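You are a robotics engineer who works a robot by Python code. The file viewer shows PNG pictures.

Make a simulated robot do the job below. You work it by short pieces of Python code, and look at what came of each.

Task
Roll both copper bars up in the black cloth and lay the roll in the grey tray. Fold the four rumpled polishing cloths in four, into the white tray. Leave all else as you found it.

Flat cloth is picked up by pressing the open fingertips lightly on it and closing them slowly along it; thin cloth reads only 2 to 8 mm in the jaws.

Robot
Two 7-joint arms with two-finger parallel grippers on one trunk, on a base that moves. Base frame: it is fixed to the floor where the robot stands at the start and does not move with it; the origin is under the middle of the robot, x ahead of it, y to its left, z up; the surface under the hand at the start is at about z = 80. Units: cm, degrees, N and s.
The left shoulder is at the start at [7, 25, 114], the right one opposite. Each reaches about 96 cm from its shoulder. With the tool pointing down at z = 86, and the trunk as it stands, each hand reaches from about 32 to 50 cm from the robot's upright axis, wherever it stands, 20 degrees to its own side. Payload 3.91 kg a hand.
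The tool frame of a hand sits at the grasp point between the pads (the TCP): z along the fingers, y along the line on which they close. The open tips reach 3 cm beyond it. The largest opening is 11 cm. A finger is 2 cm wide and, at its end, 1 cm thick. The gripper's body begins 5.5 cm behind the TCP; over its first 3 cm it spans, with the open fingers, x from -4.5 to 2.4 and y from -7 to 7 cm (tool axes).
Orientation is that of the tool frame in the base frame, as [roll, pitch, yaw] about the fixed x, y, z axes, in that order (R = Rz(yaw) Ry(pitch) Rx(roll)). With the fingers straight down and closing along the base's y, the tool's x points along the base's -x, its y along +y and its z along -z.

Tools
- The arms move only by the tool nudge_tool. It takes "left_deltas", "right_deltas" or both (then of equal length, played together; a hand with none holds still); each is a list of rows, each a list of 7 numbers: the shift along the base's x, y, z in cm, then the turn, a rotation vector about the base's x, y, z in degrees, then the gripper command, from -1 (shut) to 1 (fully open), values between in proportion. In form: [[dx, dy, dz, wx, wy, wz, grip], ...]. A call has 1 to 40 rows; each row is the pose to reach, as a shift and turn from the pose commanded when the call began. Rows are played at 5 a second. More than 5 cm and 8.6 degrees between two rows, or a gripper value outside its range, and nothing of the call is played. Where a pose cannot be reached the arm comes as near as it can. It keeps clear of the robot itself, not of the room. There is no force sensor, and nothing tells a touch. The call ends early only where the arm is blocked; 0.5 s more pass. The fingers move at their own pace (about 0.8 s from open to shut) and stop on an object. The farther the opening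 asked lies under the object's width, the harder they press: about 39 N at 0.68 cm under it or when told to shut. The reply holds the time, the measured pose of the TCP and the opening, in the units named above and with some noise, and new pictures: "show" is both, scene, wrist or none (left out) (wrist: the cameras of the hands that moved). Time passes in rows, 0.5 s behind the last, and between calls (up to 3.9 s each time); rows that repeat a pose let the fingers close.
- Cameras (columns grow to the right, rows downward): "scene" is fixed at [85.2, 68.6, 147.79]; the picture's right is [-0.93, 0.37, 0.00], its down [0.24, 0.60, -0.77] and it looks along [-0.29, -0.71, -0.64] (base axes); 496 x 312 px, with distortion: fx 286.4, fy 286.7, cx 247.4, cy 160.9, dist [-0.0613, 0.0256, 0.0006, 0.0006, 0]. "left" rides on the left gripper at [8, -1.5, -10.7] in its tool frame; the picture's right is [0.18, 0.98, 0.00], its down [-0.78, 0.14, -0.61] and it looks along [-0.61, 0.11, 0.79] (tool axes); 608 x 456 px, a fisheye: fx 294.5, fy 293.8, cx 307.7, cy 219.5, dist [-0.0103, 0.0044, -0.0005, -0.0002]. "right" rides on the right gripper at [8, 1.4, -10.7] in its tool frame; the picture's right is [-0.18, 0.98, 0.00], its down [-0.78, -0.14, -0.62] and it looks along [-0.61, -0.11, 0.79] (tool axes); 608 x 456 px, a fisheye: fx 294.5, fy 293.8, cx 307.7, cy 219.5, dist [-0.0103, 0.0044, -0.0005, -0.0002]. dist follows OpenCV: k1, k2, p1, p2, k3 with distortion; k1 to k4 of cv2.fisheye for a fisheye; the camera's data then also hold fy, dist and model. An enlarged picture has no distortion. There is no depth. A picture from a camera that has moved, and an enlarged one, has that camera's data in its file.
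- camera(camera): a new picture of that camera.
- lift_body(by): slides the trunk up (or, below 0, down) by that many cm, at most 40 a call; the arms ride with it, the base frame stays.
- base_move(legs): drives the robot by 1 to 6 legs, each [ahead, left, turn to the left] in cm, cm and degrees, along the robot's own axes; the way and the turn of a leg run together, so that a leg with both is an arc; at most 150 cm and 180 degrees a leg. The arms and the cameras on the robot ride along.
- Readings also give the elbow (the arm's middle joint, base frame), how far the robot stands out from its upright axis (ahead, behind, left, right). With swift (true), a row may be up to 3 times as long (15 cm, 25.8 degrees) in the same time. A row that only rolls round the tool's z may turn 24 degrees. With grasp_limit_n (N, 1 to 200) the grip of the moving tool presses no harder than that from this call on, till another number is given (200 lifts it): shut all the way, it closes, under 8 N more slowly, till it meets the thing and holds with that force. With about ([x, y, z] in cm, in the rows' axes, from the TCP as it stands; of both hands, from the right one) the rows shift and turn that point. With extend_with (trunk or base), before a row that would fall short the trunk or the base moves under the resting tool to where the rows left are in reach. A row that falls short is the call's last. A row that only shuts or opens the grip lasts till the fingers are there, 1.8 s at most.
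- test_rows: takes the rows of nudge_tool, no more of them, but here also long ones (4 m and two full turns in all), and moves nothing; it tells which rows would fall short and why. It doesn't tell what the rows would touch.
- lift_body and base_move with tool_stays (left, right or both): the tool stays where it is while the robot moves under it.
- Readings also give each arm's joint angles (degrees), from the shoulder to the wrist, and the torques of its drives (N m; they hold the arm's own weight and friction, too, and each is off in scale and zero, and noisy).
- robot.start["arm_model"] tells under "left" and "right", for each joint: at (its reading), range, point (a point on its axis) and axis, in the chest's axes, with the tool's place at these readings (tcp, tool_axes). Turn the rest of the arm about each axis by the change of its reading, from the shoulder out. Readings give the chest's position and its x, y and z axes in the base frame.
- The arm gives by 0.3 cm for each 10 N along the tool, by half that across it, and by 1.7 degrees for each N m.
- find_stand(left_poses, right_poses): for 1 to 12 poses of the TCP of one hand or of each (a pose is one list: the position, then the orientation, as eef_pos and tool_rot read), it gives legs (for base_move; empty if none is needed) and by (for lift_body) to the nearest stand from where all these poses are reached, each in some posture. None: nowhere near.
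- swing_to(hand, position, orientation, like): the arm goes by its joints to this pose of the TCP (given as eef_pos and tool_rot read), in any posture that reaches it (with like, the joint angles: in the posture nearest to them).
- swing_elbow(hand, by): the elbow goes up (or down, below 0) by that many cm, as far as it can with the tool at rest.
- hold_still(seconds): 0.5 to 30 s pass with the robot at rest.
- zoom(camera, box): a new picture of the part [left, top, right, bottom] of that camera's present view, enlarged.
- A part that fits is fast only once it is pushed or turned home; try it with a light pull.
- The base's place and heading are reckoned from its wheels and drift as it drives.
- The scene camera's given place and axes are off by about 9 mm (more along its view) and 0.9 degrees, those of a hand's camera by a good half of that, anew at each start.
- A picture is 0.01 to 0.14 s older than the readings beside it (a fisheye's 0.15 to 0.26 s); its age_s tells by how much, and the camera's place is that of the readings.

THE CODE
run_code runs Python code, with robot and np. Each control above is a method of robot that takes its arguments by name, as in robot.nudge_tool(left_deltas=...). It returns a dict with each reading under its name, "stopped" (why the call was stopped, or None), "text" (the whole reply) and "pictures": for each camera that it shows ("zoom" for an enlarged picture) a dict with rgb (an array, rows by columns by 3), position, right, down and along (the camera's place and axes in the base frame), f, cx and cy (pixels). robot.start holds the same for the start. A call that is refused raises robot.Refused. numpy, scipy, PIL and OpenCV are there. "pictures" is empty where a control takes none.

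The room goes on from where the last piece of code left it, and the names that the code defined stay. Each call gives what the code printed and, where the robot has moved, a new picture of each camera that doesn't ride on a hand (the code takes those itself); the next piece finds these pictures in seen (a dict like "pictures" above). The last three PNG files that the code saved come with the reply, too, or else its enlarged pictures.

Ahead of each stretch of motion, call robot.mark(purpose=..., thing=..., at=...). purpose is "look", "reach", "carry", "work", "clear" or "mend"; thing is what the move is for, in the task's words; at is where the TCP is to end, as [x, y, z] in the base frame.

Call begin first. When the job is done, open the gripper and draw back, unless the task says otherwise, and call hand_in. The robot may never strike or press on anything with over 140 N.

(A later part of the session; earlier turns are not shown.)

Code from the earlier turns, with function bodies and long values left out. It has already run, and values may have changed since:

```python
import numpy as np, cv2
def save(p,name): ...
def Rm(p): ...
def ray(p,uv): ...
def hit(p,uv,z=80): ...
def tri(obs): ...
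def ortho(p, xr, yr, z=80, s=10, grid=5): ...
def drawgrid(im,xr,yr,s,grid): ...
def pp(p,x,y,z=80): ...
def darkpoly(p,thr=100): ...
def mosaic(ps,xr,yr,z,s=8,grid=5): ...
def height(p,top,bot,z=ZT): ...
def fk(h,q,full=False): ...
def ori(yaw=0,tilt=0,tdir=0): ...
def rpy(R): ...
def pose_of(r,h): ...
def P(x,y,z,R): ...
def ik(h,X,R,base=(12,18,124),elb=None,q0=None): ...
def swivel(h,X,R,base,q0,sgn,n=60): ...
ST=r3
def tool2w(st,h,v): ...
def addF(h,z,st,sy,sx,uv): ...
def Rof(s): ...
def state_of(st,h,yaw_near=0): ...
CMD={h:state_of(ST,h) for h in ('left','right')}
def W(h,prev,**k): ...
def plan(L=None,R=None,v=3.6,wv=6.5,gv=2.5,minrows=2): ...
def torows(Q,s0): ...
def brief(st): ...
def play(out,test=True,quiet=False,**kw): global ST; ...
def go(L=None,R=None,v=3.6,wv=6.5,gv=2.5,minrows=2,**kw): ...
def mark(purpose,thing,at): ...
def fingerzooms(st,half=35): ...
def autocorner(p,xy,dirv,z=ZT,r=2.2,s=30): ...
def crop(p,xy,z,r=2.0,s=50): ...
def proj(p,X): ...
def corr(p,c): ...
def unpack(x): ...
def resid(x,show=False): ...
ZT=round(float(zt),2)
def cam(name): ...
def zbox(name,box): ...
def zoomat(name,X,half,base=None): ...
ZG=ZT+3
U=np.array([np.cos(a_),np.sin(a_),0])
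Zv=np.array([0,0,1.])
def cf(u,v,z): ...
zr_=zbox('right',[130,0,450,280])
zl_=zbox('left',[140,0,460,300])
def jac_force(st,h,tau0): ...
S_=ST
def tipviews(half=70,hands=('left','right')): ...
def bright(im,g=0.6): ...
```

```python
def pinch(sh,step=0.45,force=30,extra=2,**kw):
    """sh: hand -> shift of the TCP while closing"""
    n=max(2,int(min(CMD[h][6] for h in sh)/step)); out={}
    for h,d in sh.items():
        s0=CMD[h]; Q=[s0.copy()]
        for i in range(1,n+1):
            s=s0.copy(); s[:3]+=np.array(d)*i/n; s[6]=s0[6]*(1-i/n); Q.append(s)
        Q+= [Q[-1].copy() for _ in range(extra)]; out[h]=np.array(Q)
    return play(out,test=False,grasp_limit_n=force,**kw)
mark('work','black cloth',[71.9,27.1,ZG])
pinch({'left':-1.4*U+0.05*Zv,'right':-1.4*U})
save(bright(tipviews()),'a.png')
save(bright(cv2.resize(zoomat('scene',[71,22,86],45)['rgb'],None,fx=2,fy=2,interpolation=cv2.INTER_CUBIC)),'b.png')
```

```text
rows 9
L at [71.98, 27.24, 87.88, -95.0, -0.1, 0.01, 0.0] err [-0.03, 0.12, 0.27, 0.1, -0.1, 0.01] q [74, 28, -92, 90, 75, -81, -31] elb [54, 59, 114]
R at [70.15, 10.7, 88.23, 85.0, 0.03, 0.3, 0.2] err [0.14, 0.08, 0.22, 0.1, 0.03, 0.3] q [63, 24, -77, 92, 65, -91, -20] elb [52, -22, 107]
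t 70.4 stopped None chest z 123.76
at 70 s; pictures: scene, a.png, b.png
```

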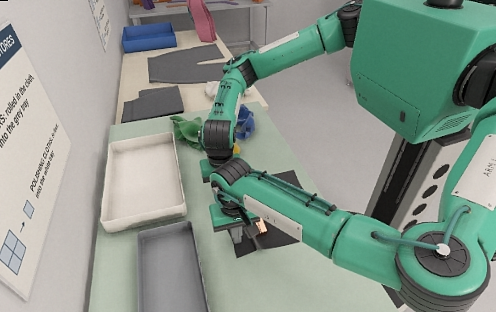

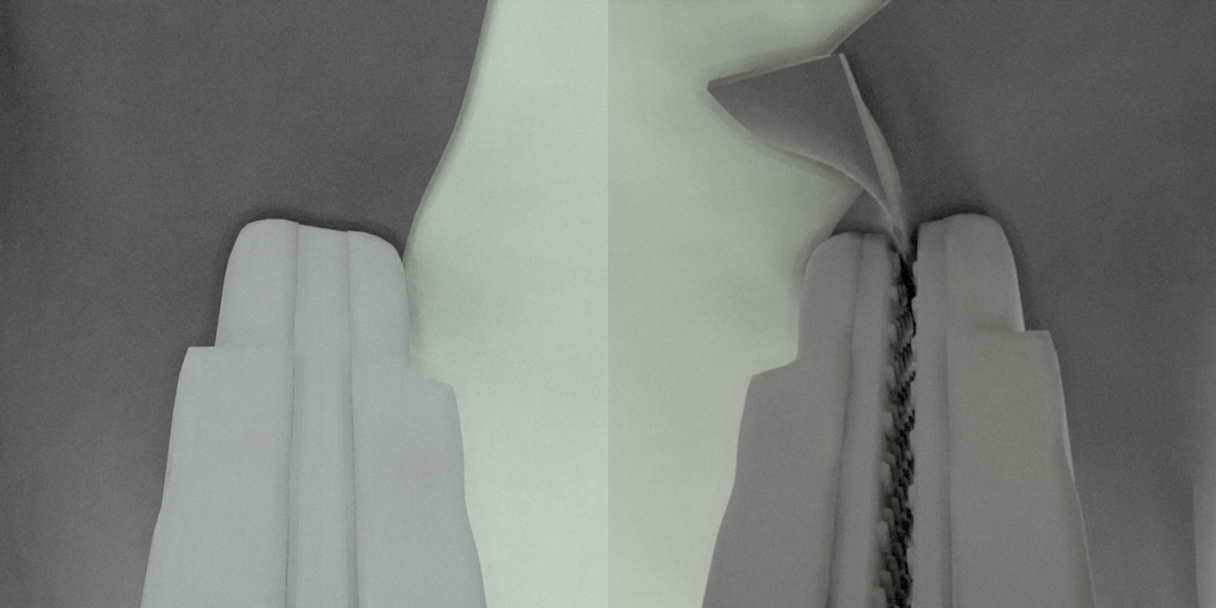

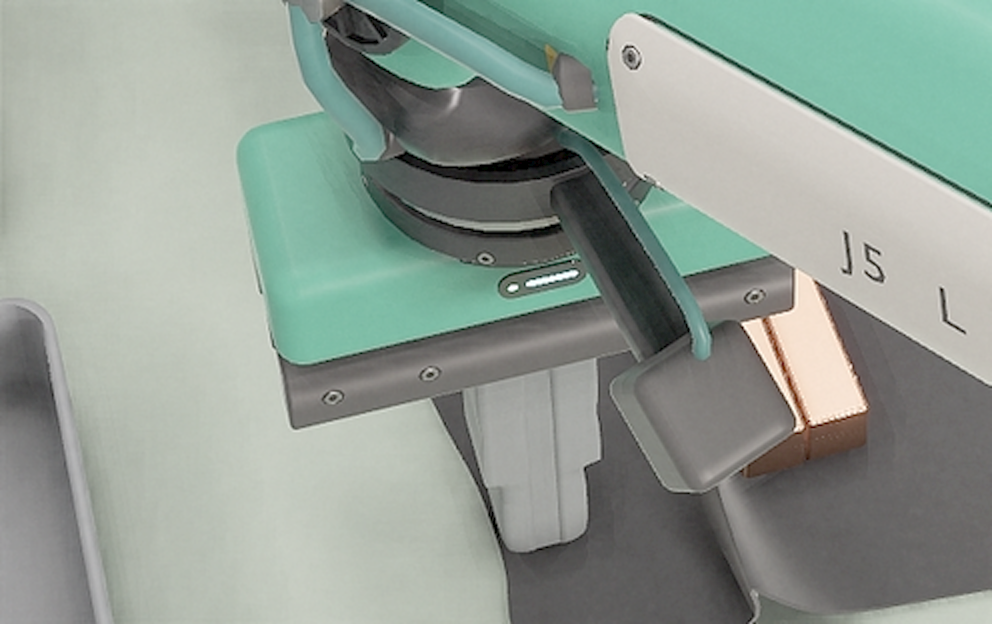

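```python
zr_=zbox('right',[130,0,450,280]); zl_=zbox('left',[140,0,460,300])
save(bright(np.hstack([zl_['rgb'],zr_['rgb']])),'a.png')
save(bright(np.hstack([ortho(zl_,(58,80),(16,38),ZT+0.1,s=26,grid=2),ortho(zr_,(58,80),(0,22),ZT+0.1,s=26,grid=2)])),'b.png')
save(bright(cv2.resize(zoomat('scene',[65,25,86],70)['rgb'],None,fx=2,fy=2,interpolation=cv2.INTER_CUBIC)),'c.png')
```

```text
at 70 s; pictures: a.png, b.png, c.png
```

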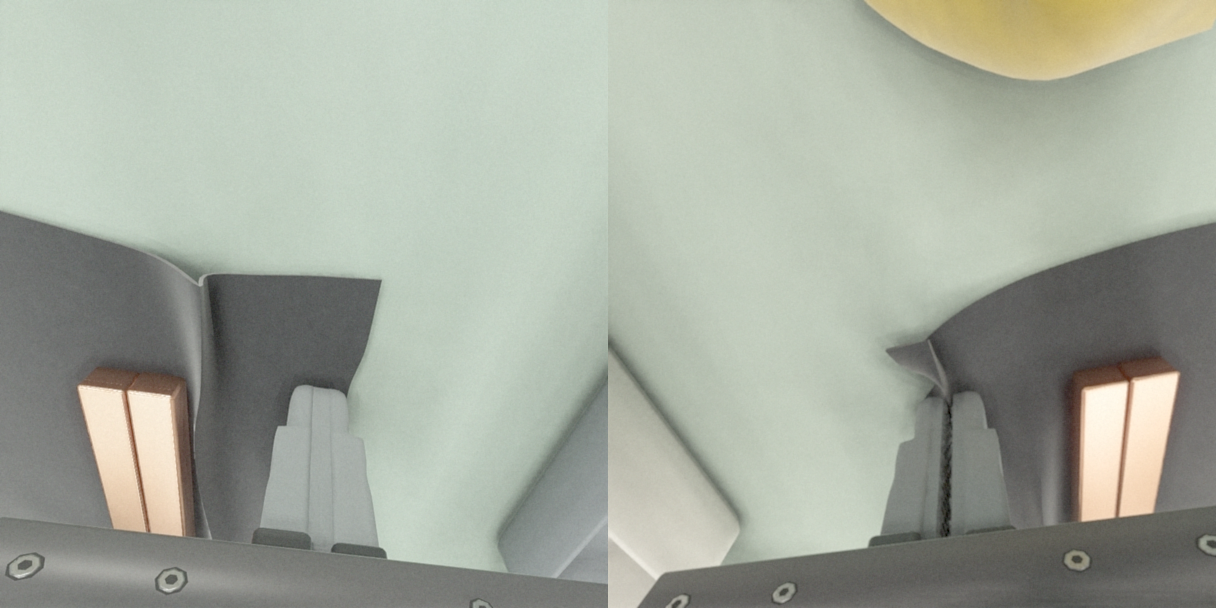

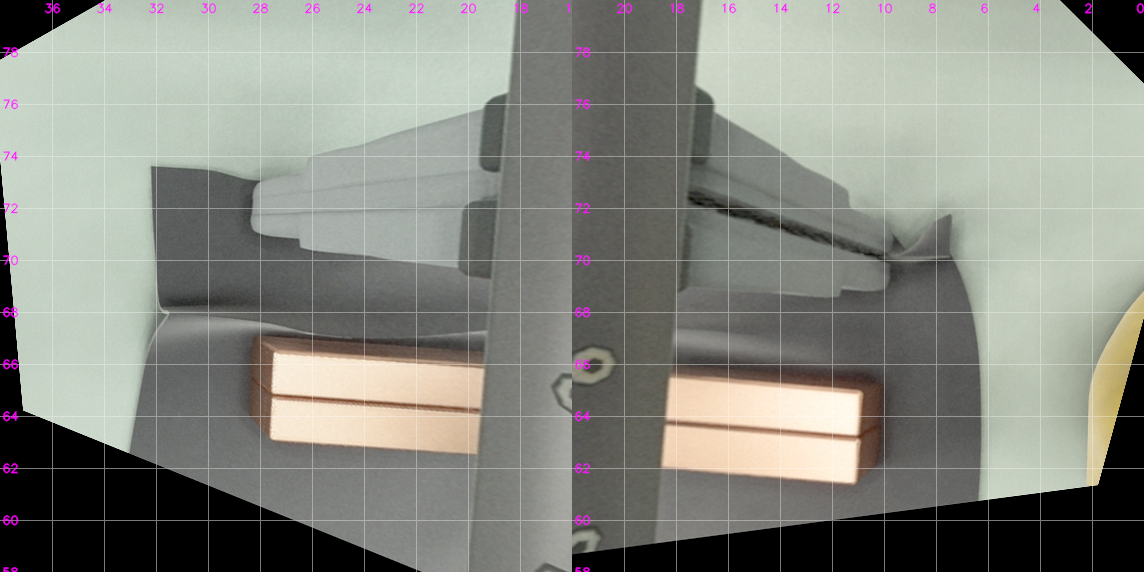

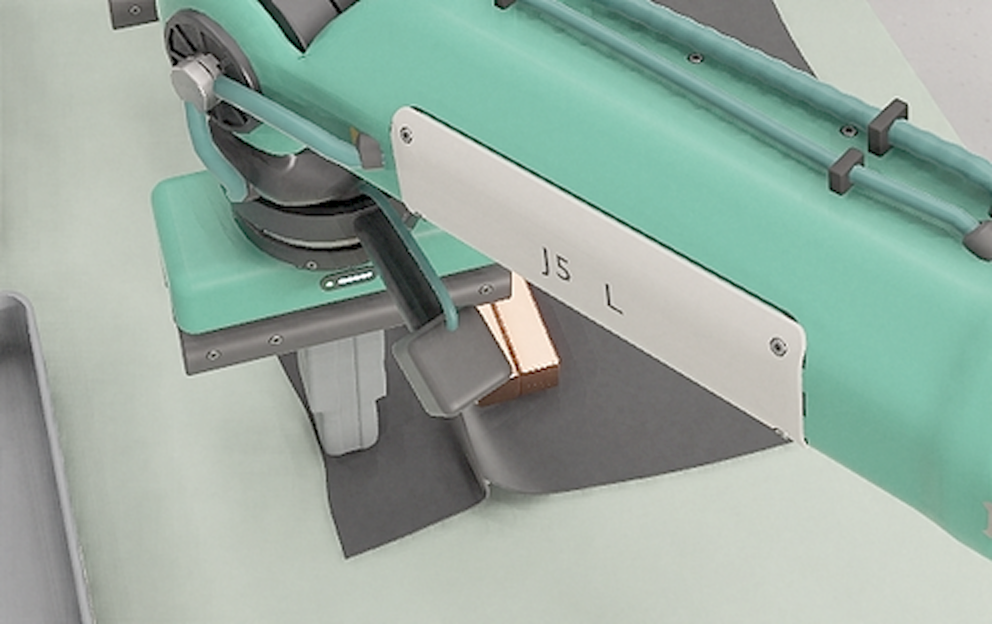

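```python
mark('mend','black cloth',[72,27.1,ZG])
s0=CMD['left'].copy(); Q=[s0.copy()]
for i in range(1,6):
    s=s0.copy(); s[:3]+=U*1.0*i/5; s[6]=3.6*i/5; Q.append(s)
s=Q[-1].copy(); s[4]=0.8; s[2]-=0.12; Q.append(s); Q.append(s.copy())
play({'left':np.array(Q)},test=False)
a=tipviews(90,('left',))
pinch({'left':-1.5*U},step=0.4)
save(bright(np.hstack([a,tipviews(90,('left',))])),'a.png')
```

```text
rows 7
L at [72.84, 27.09, 87.84, -95.2, 0.68, -0.26, 3.52] err [-0.16, 0.05, 0.35, -0.1, -0.12, -0.26] q [74, 27, -91, 89, 75, -80, -32] elb [54, 59, 113]
R at [70.11, 10.71, 88.23, 85.0, 0.03, 0.4, 0.2] err [0.1, 0.09, 0.22, 0.1, 0.03, 0.4] q [63, 24, -77, 92, 65, -91, -20] elb [52, -22, 107]
t 71.9 stopped None chest z 123.76
rows 11
L at [71.48, 27.23, 87.86, -95.1, 0.91, 0.02, 0.2] err [-0.03, 0.06, 0.37, -0.0, 0.11, 0.02] q [73, 28, -92, 92, 74, -81, -30] elb [54, 60, 113]
R at [70.12, 10.71, 88.23, 85.0, 0.03, 0.3, 0.2] err [0.11, 0.09, 0.22, 0.1, 0.03, 0.3] q [63, 24, -77, 92, 65, -91, -20] elb [52, -22, 107]
t 74.2 stopped None chest z 123.76
at 74 s; pictures: scene, a.png
```

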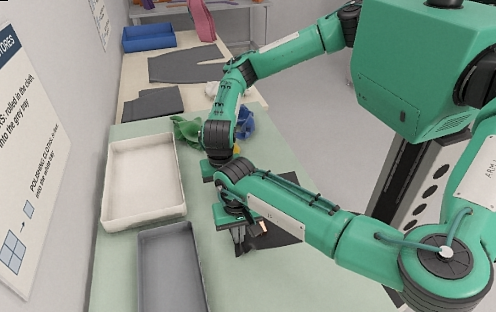

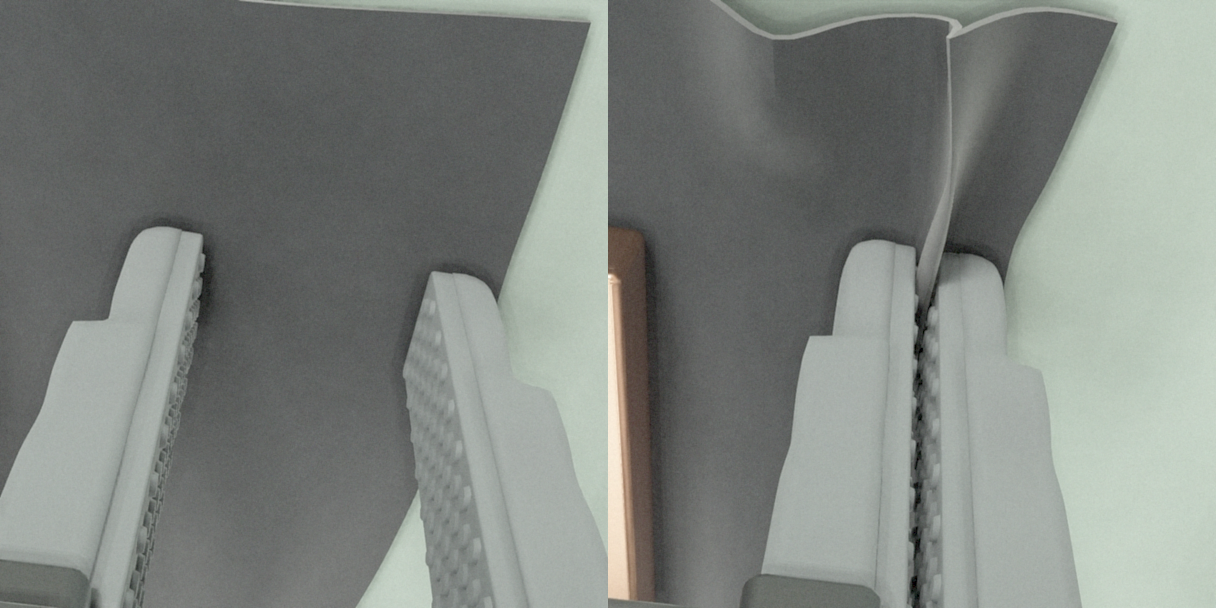

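```python
def tl(t): return dict(tx=t*U[0],ty=t*U[1])
BL=np.array([67.1,27.6,87.85-3-0.1]); BR=np.array([65.55,11.1,88.2-3-0.1])
arc=[(3.9,2.0,3),(2.0,3.6,12),(0,4.3,21),(-1.7,3.7,29),(-2.8,2.6,35)]
mark('work','black cloth',BL-2.8*U+5*Zv)
go(L=[dict(tip=BL+a*U+b*Zv,**tl(t)) for a,b,t in arc],R=[dict(tip=BR+a*U+b*Zv,**tl(t)) for a,b,t in arc],v=1.5,wv=5)
save(bright(tipviews(120)),'a.png')
save(bright(cv2.resize(zoomat('scene',[65,22,86],60)['rgb'],None,fx=2,fy=2,interpolation=cv2.INTER_CUBIC)),'b.png')
```

```text
rows 10
L at [62.54, 28.11, 89.81, -95.14, 34.74, -3.34, 0.2] err [-0.06, 0.11, 0.0, -0.04, -0.12, -0.23] q [70, 38, -100, 125, 28, -80, 1] elb [50, 66, 112]
R at [61.03, 11.57, 90.18, 85.0, 34.77, -3.04, 0.2] err [-0.02, 0.07, 0.02, 0.1, -0.09, 0.07] q [60, 28, -90, 122, 25, -96, 6] elb [50, -25, 106]
t 76.8 stopped None chest z 123.7
at 77 s; pictures: scene, a.png, b.png
```

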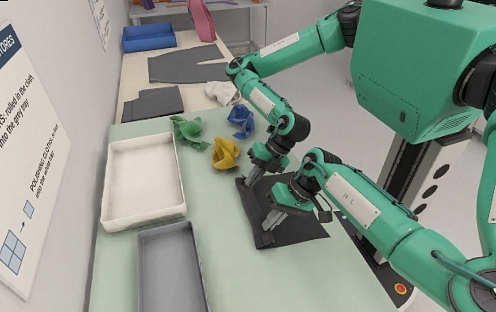

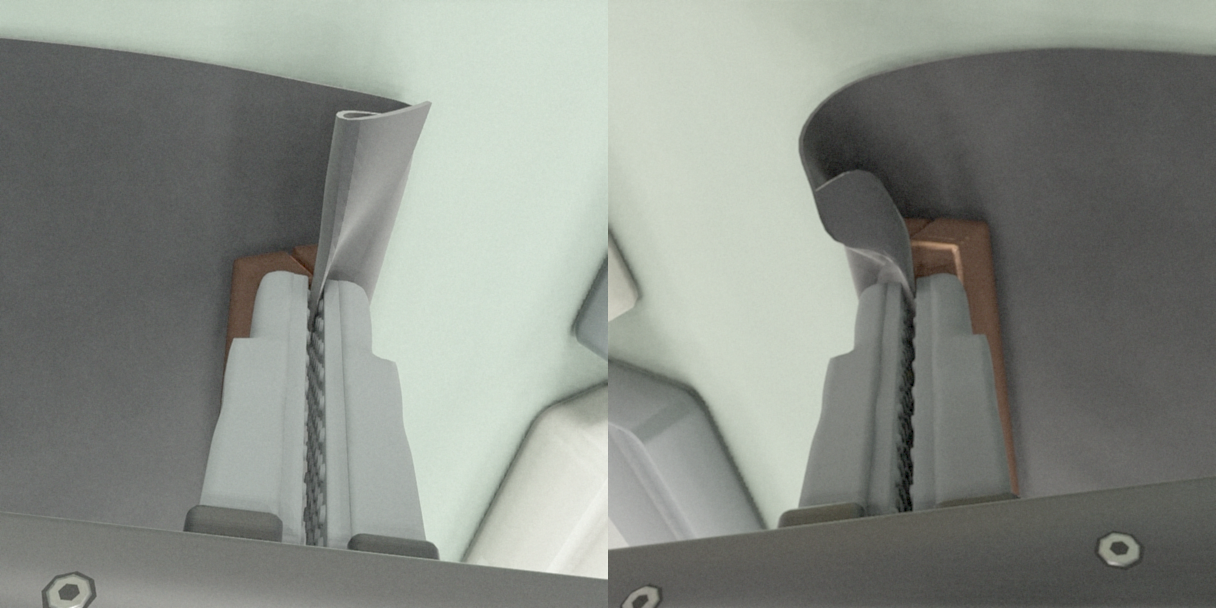

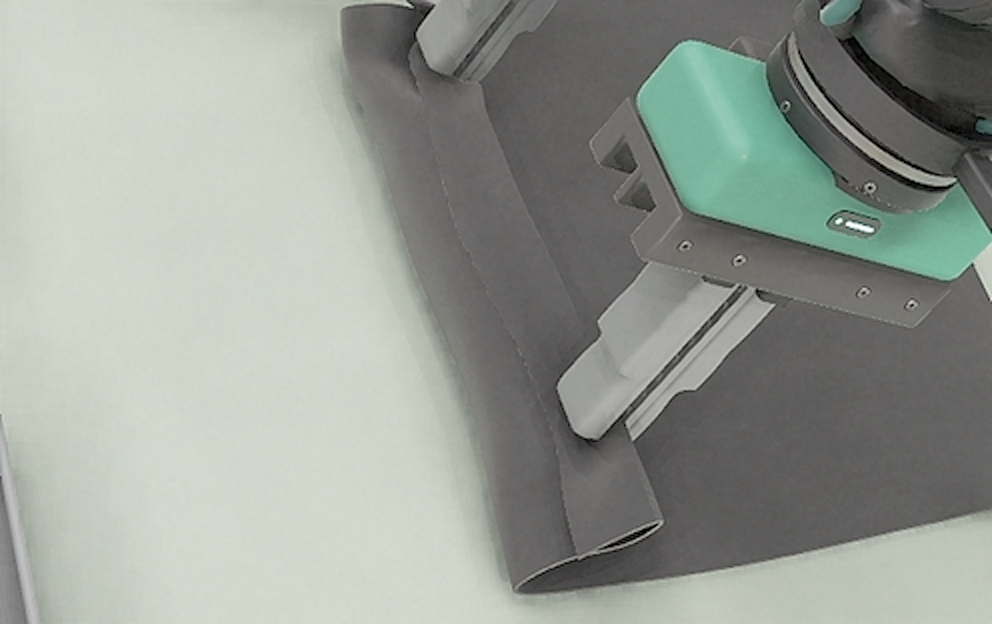

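```python
mark('clear','black cloth',[51,29.5,ZG+4])
def rel(B,a,b,t,**k): return dict(tip=B+a*U+b*Zv,**tl(t),**k)
seq=[(-3.6,2.15,35,dict(w=1.8,n=2)),(-6.5,1.9,33,dict(v=1.2)),(-8.5,3.2,25,dict(v=2))]
go(L=[rel(BL,a,b,t,**k) for a,b,t,k in seq]+[dict(p=[50.6,29.6,ZG+3],tx=0.8,ty=0,w=3.6)],R=[rel(BR,a,b,t,**k) for a,b,t,k in seq]+[dict(p=[48.6,13.2,ZG+3],tx=0,ty=0,w=3.6)])
zr_=zbox('right',[130,0,450,280]); zl_=zbox('left',[140,0,460,300])
save(bright(np.hstack([ortho(zl_,(40,62),(16,40),ZT+0.1,s=26,grid=2),ortho(zr_,(40,62),(2,26),ZT+0.1,s=26,grid=2)])),'a.png')
save(bright(cv2.resize(zoomat('scene',[65,22,86],60)['rgb'],None,fx=2,fy=2,interpolation=cv2.INTER_CUBIC)),'b.png')
save(bright(np.hstack([zoomat('left',[63,22,86],90)['rgb'],zoomat('right',[63,16,86],90)['rgb']])),'c.png')
```

```text
rows 11
L at [50.51, 29.76, 91.03, -94.9, 0.91, 0.02, 3.6] err [-0.09, 0.16, 0.07, 0.2, 0.11, 0.02] q [71, 40, -95, 130, 66, -86, -3] elb [49, 67, 113]
R at [48.6, 13.24, 91.0, 84.9, 0.0, -0.0, 3.6] err [0.0, 0.04, 0.04, 0.0, 0.0, -0.0] q [56, 26, -82, 126, 61, -102, 10] elb [50, -23, 104]
t 79.5 stopped None chest z 123.86
at 79 s; pictures: scene, a.png, b.png, c.png
```

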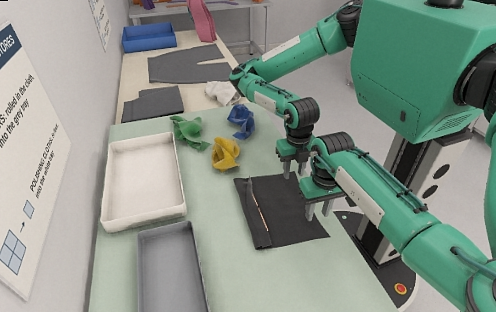

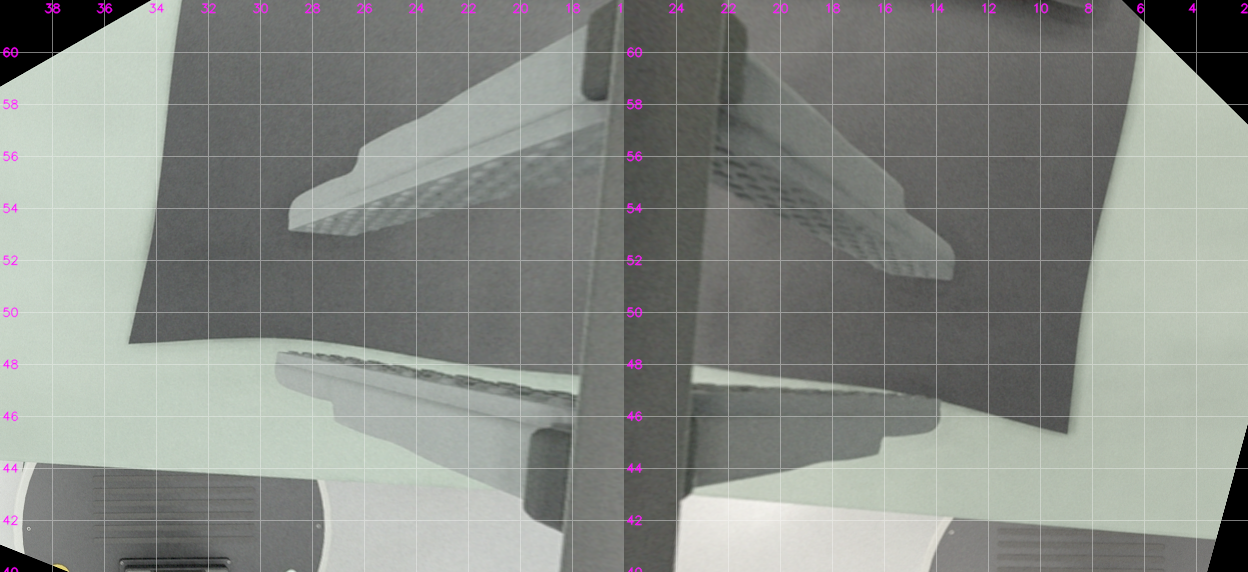

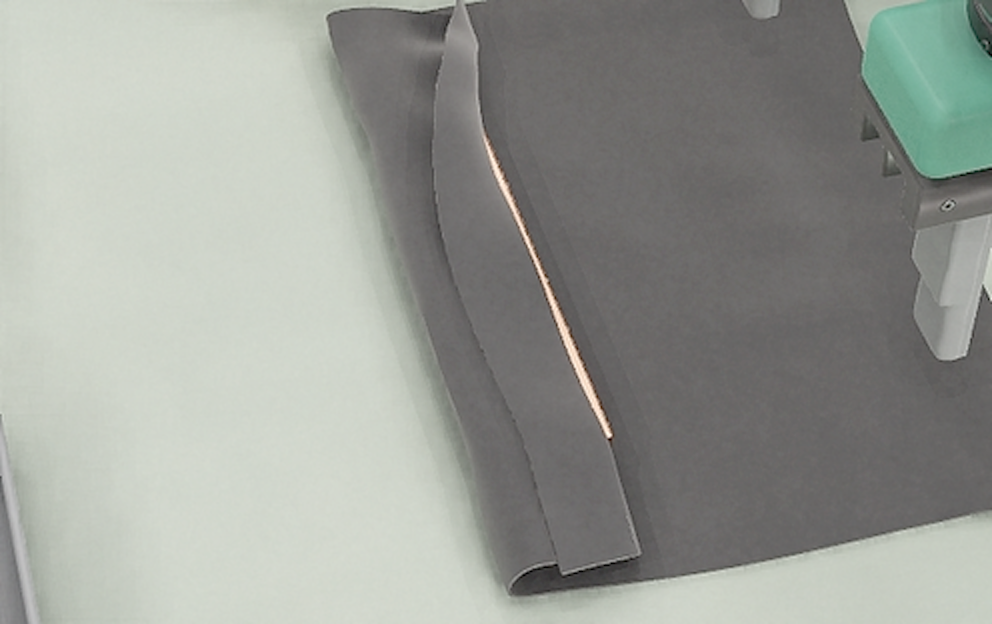

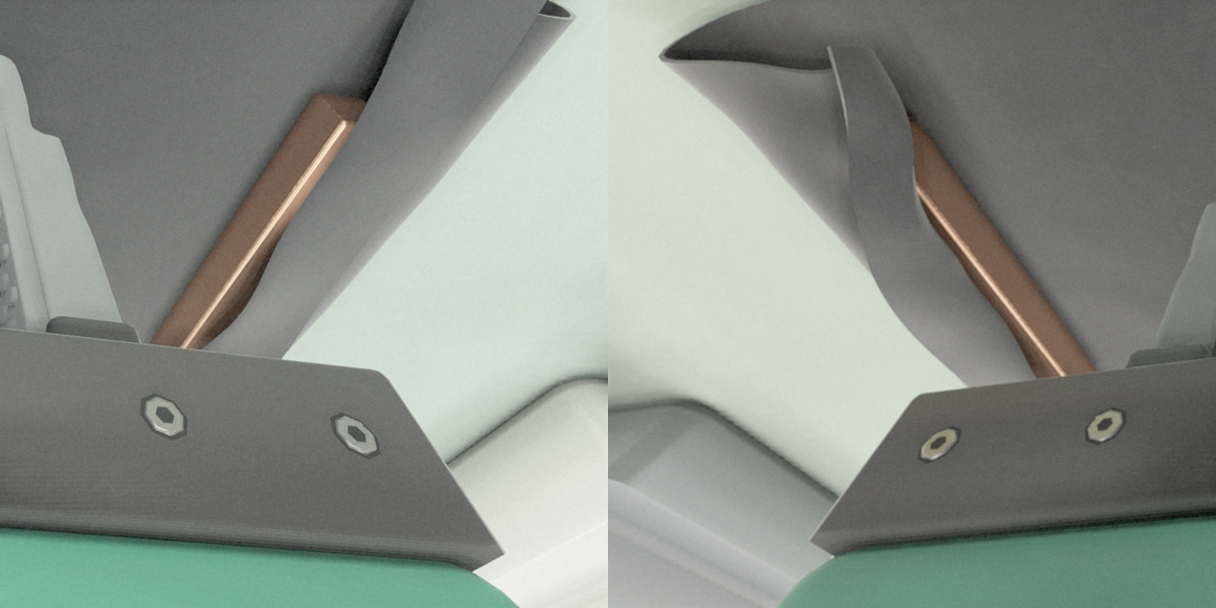

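```python
def press(tg,depth=0.3):
    """tg: hand -> waypoint dict with the expected contact z; go down, then even the pressure"""
    k={h[0].upper():[{**d,'z':d['z']+0.7,'v':2.0},dict(z=d['z']-depth,v=0.5)] for h,d in tg.items()}
    go(**k,quiet=True)
    for it in range(3):
        e={h:ST[h+'_eef_pos'][2]-CMD[h][2]-(0.06 if h=='left' else 0.02) for h in tg}
        adj={h:(-(depth-e[h]) if e[h]>0.07 else -depth-0.05) for h in tg if e[h]<depth*0.55 or e[h]>depth+0.35}
        if not adj: break
        go(**{h[0].upper():[dict(dz=a)] for h,a in adj.items()},test=False,quiet=True)
    print('contact z',{h:ST[h+'_eef_pos'][2] for h in tg},'give',{h:round(ST[h+'_eef_pos'][2]-CMD[h][2],2) for h in tg},'adjusted',it)
mark('reach','black cloth',[51.4,29.6,ZG])
press({'left':dict(x=51.4,y=29.6,z=87.85,tx=0.6),'right':dict(x=48.8,y=13.2,z=88.15)})
a=tipviews(90)
mark('work','black cloth',[53,29.5,ZG])
pinch({'left':1.6*U,'right':1.6*U},step=0.4)
save(bright(np.vstack([a,tipviews(90)])),'a.png')
```

```text
contact z {'left': 87.9, 'right': 88.23} give {'left': np.float64(0.35), 'right': np.float64(0.38)} adjusted 0
rows 10
L at [52.84, 29.53, 87.87, -95.3, 0.57, -0.35, 0.2] err [-0.15, 0.07, 0.32, -0.2, -0.03, -0.35] q [69, 39, -96, 124, 65, -83, -8] elb [49, 66, 112]
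R at [50.33, 13.16, 88.23, 84.7, -0.09, 0.11, 0.16] err [-0.06, 0.1, 0.38, -0.2, -0.09, 0.11] q [55, 27, -83, 122, 59, -98, 6] elb [49, -24, 103]
t 82.8 stopped None chest z 123.85
at 83 s; pictures: scene, a.png
```

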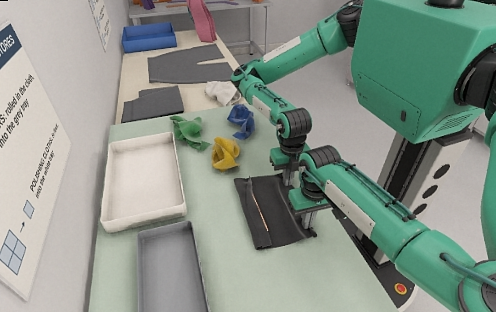

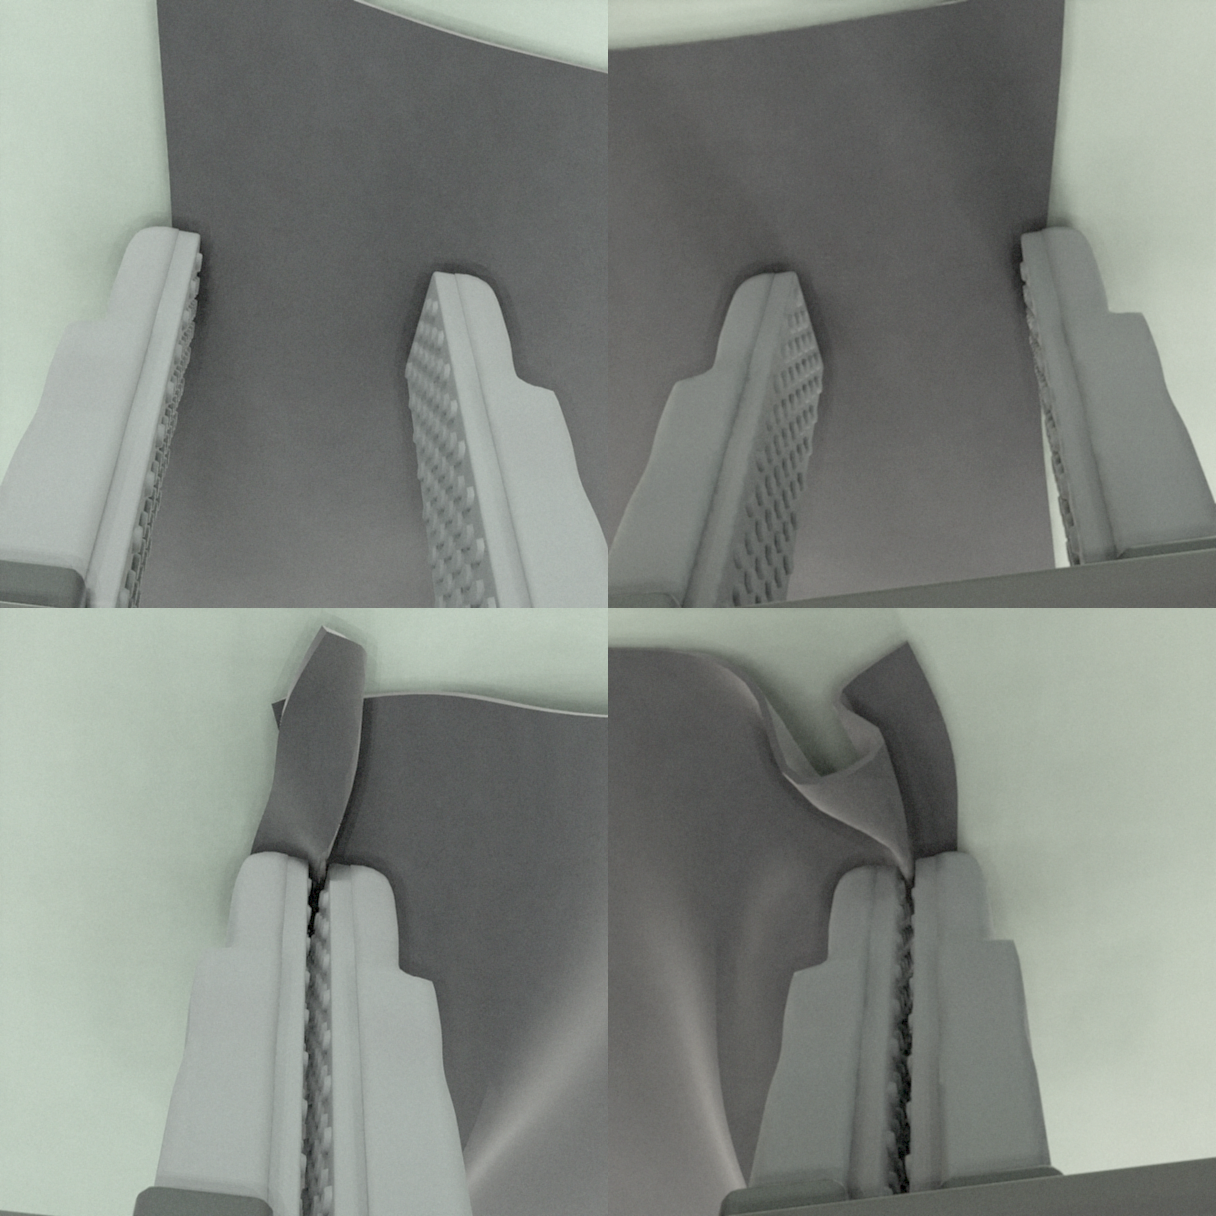

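```python
NL=np.array([64.1,28.5,84.8]); NR=np.array([62.45,12.05,85.13])
def arcB(N,L):
    r=L*0.93; pts=[(-r*np.cos(np.radians(a)),r*np.sin(np.radians(a))+0.2,0) for a in (22,50,78)]
    r2=r-2.0; pts+=[(r2*np.sin(np.radians(a)),2.2+r2*np.cos(np.radians(a)),t) for a,t in ((22,-6),(58,-13))]
    pts+=[(3.3+np.sqrt((L-5.3)**2-1.0),1.3,-20)]
    return [dict(tip=N+a*U+b*Zv,**tl(t)) for a,b,t in pts]
mark('work','black cloth',NL+9*U+4*Zv)
go(L=arcB(NL,11.25),R=arcB(NR,12.1),v=2.6)
save(bright(tipviews(130)),'a.png')
save(bright(cv2.resize(zoomat('scene',[67,22,86],60)['rgb'],None,fx=2,fy=2,interpolation=cv2.INTER_CUBIC)),'b.png')
```

```text
rows 15
L at [74.13, 27.69, 88.96, -95.22, -20.03, 1.73, 0.16] err [-0.12, 0.1, 0.04, -0.12, -0.11, -0.05] q [74, 20, -90, 70, 92, -94, -44] elb [56, 54, 114]
R at [73.46, 11.08, 89.22, 84.92, -19.81, 1.86, 0.16] err [0.0, 0.01, -0.03, 0.02, 0.11, 0.09] q [68, 17, -79, 70, 86, -98, -32] elb [55, -17, 110]
t 86.3 stopped None chest z 123.77
at 86 s; pictures: scene, a.png, b.png
```

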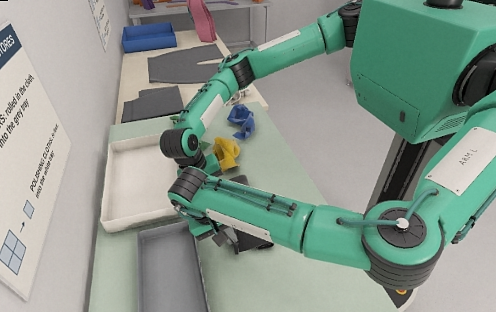

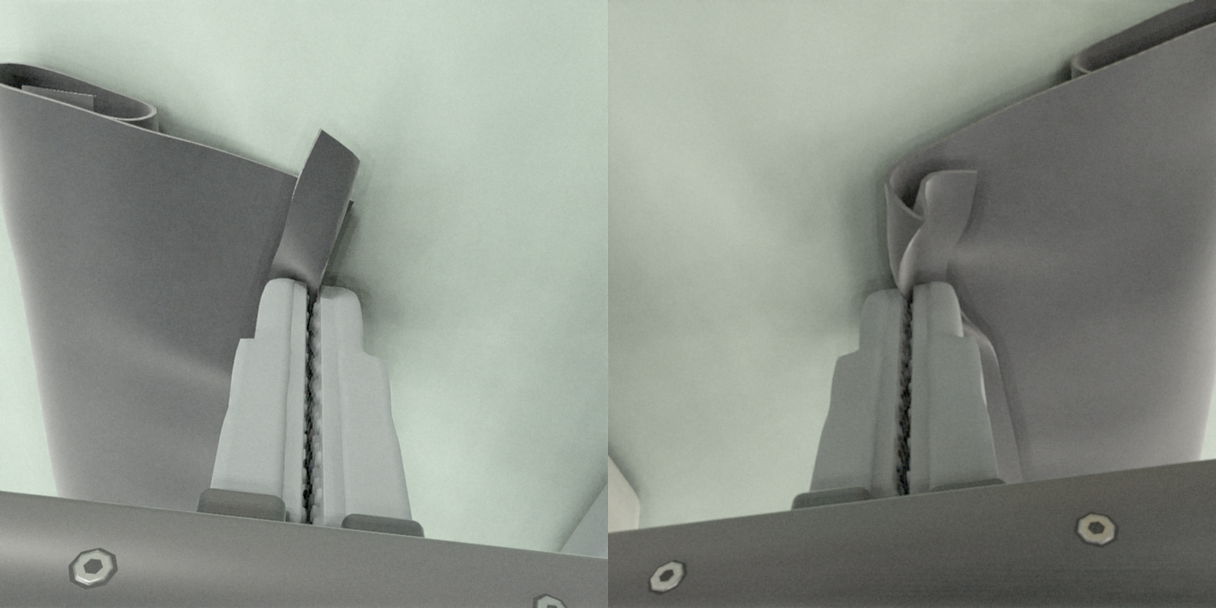

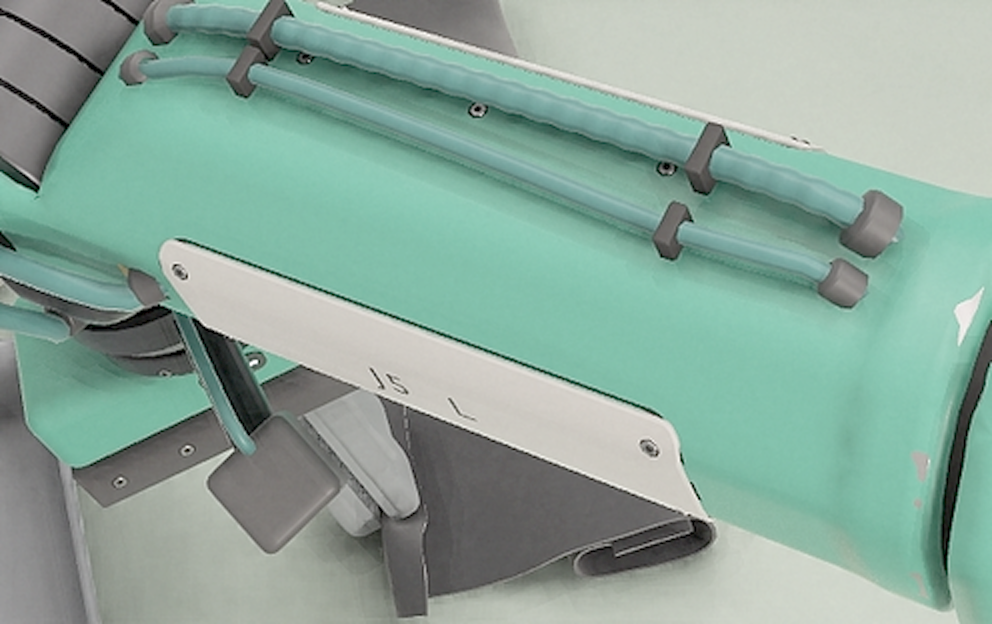

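```python
mark('clear','black cloth',[72,38,ZG+10])
def seqB(N,a0):
    return [dict(tip=N+(a0+0.9)*U+0.75*Zv,w=2.0,**tl(-5),n=3),dict(tip=N+(a0+2)*U+0.45*Zv,**tl(3),v=1),dict(tip=N+(a0+4.3)*U+0.4*Zv,v=1),dict(tip=N+(a0+4.3)*U+3.5*Zv,**tl(0),v=2)]
go(L=seqB(NL,9.15)+[dict(p=[70,42,ZG+11],w=4)],R=seqB(NR,10.0)+[dict(p=[66,16,ZG+7],w=7.5)])
zr_=zbox('right',[110,0,470,280]); zl_=zbox('left',[140,60,460,300])
save(bright(np.hstack([ortho(zl_,(56,82),(14,40),ZT+1,s=24,grid=2),ortho(zr_,(56,82),(2,28),ZT+1,s=24,grid=2)])),'a.png')
save(bright(cv2.resize(zoomat('scene',[69,20,86],60)['rgb'],None,fx=2,fy=2,interpolation=cv2.INTER_CUBIC)),'b.png')
save(bright(np.hstack([zl_['rgb'],zr_['rgb']])),'c.png')
```

```text
rows 15
L at [69.84, 42.21, 98.99, -95.0, 0.08, -0.21, 3.96] err [-0.16, 0.21, 0.03, 0.1, 0.08, -0.21] q [81, 49, -87, 104, 83, -88, -40] elb [46, 71, 120]
R at [65.99, 16.08, 94.93, 84.7, 0.11, 0.09, 7.48] err [-0.01, 0.08, -0.03, -0.2, 0.11, 0.09] q [72, 20, -82, 99, 73, -94, -8] elb [55, -20, 112]
t 90.2 stopped None chest z 123.84
at 90 s; pictures: scene, a.png, b.png, c.png
```

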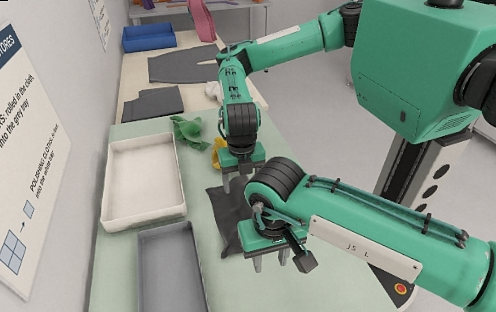

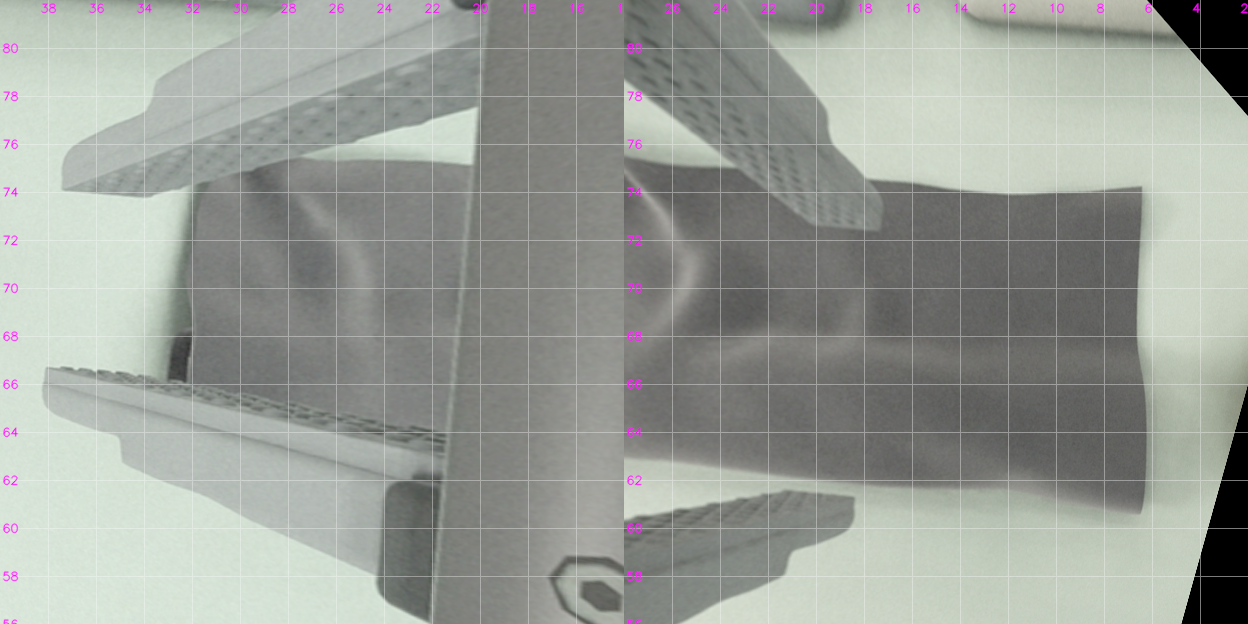

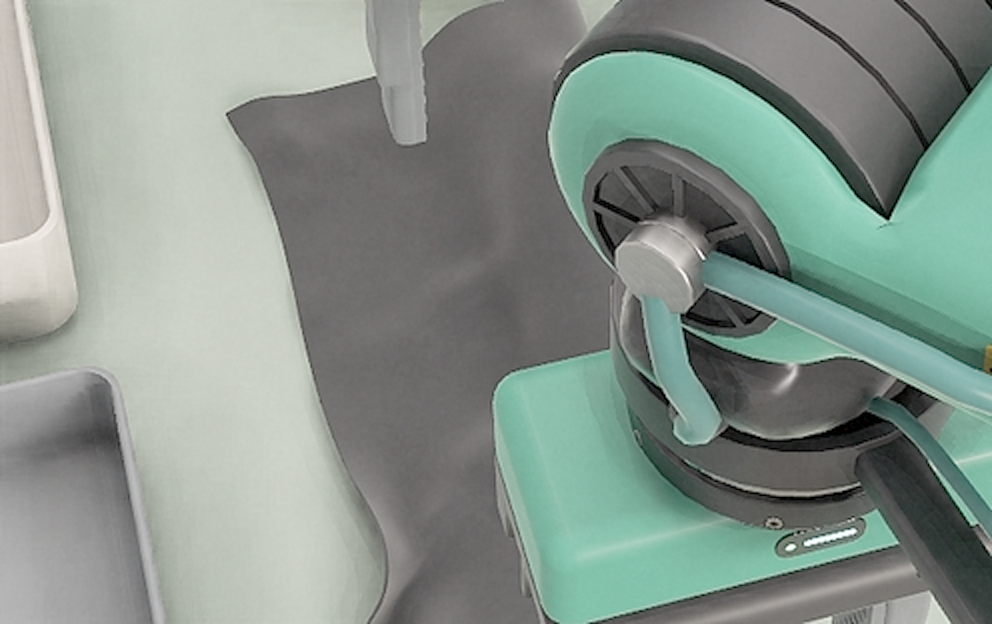

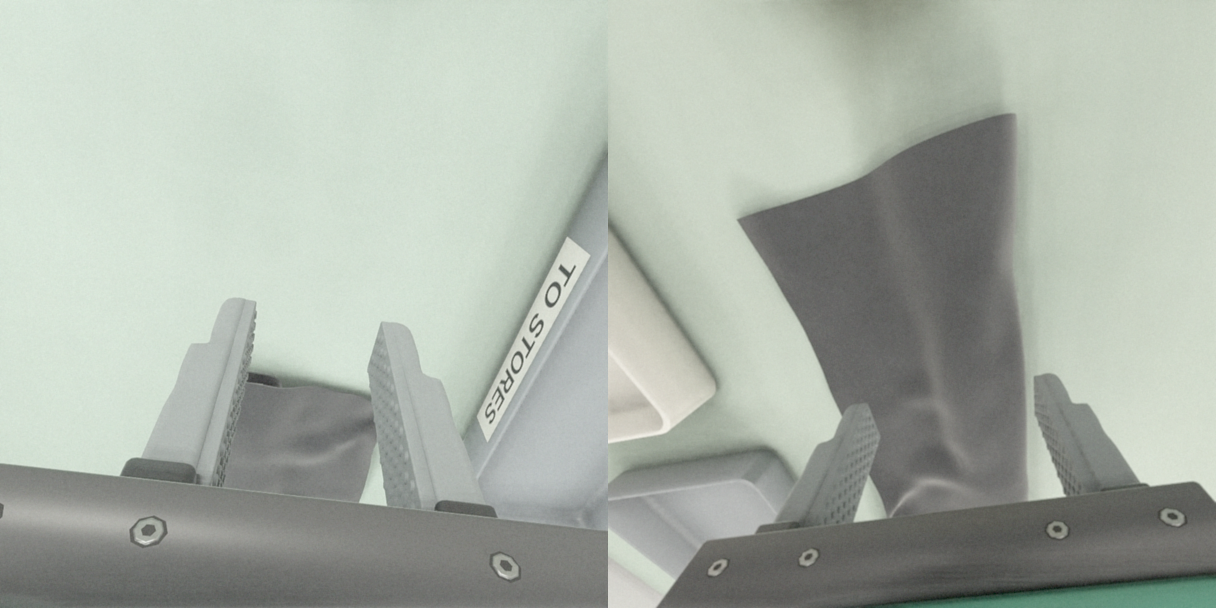

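```python
mark('reach','bars in the black cloth',[65.0,19.15,ZG+0.3])
go(L=[dict(p=[68,33,ZG+9],w=6),dict(p=[65.5,22,ZG+6],w=7.6),dict(p=[65.1,19.15,ZG+3.8])],R=[dict(p=[65,6,ZG+11],w=6),dict(p=[64.5,-3,ZG+13],w=4.5),dict(p=[64,-5,ZG+13],w=4)])
zl_=zbox('left',[110,0,490,300])
save(bright(ortho(zl_,(56,82),(4,38),ZT+1.5,s=28,grid=2)),'a.png')
save(bright(cv2.resize(zoomat('scene',[67,30,86],36)['rgb'],None,fx=2,fy=2,interpolation=cv2.INTER_CUBIC)),'b.png')
save(bright(np.hstack([zl_['rgb'],zoomat('right',[65,8,86],50)['rgb']])),'c.png')
```

```text
rows 9
L at [65.04, 19.22, 91.81, -95.0, -0.12, -0.19, 7.56] err [-0.06, 0.07, 0.05, 0.1, -0.12, -0.19] q [76, 22, -92, 100, 76, -85, -16] elb [56, 55, 115]
R at [63.97, -5.02, 100.96, 84.9, -0.31, -0.07, 3.96] err [-0.03, -0.02, 0.0, -0.0, -0.31, -0.07] q [74, 50, -75, 115, 81, -96, -22] elb [45, -37, 116]
t 93.2 stopped None chest z 123.73
at 93 s; pictures: scene, a.png, b.png, c.png
```

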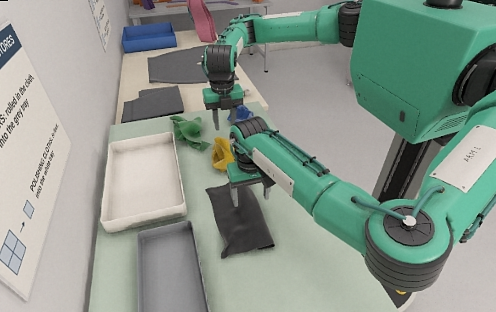

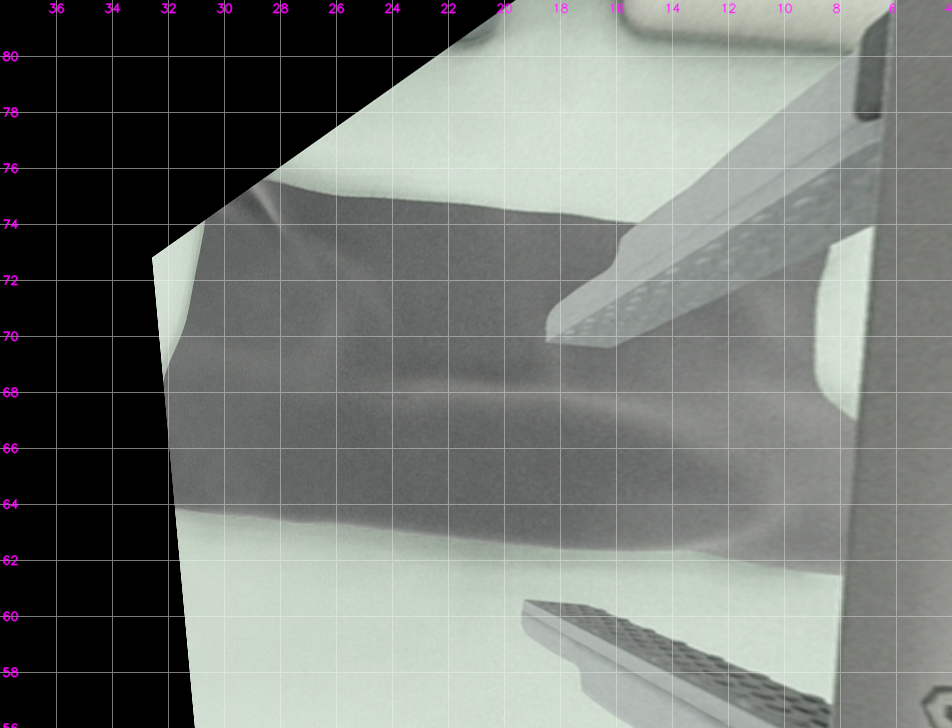

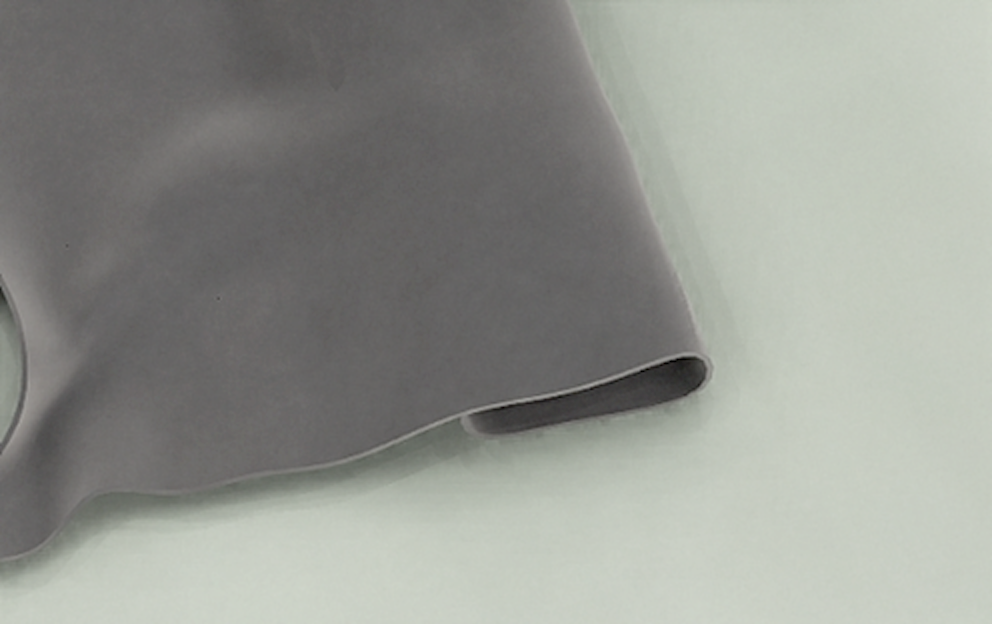

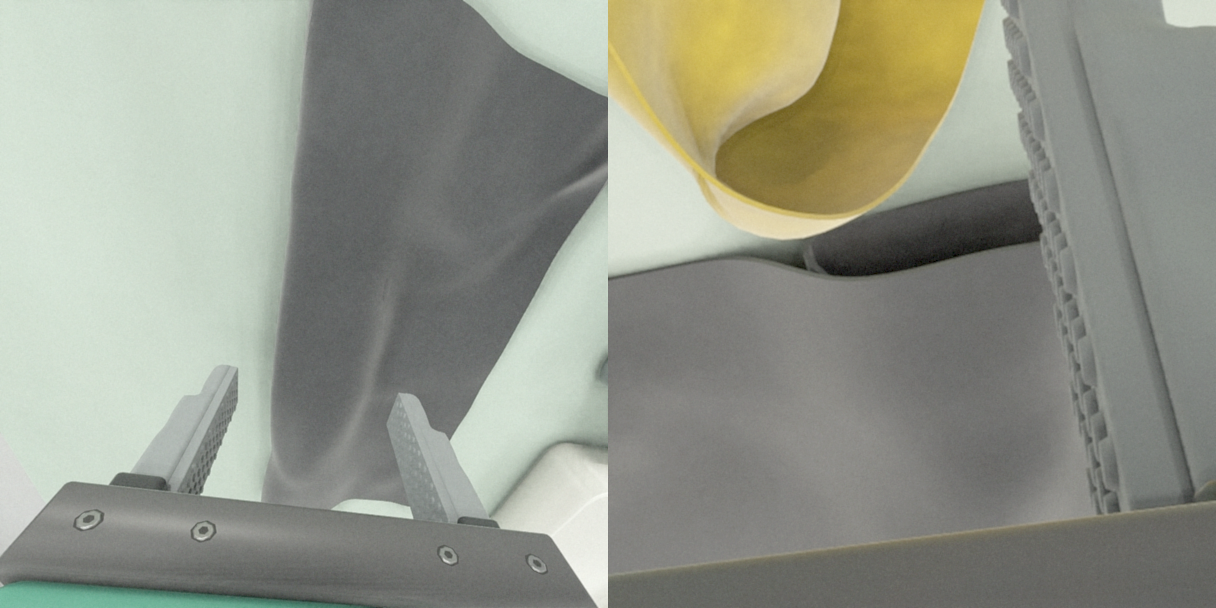

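```python
go(L=[dict(p=[65.35,19.1,88.1],v=1.3)],quiet=True)
s0=CMD['left'].copy(); Q=[s0.copy()]
for i in range(1,9):
    s=s0.copy(); s[:3]+=-U*0.5*i/8; s[6]=7.6-(7.6-3.2)*i/8; Q.append(s)
s=Q[-1].copy(); s[6]=0; Q+=[s,s.copy()]
play({'left':np.array(Q)},test=False,grasp_limit_n=39)
zl_=zbox('left',[110,0,490,300])
save(bright(np.hstack([zl_['rgb'],cv2.resize(zoomat('scene',[67,22,86],50)['rgb'],(967,608))])),'a.png')
```

```text
rows 10
L at [64.78, 19.22, 88.25, -95.0, 0.1, -0.01, 3.48] err [-0.07, 0.08, 0.15, 0.1, 0.1, -0.01] q [73, 21, -94, 98, 73, -83, -16] elb [55, 55, 113]
R at [63.98, -5.05, 100.94, 84.9, -0.31, -0.07, 3.96] err [-0.02, -0.05, -0.02, -0.0, -0.31, -0.07] q [74, 50, -75, 115, 81, -96, -22] elb [45, -37, 116]
t 97.9 stopped None chest z 123.73
at 98 s; pictures: scene, a.png
```

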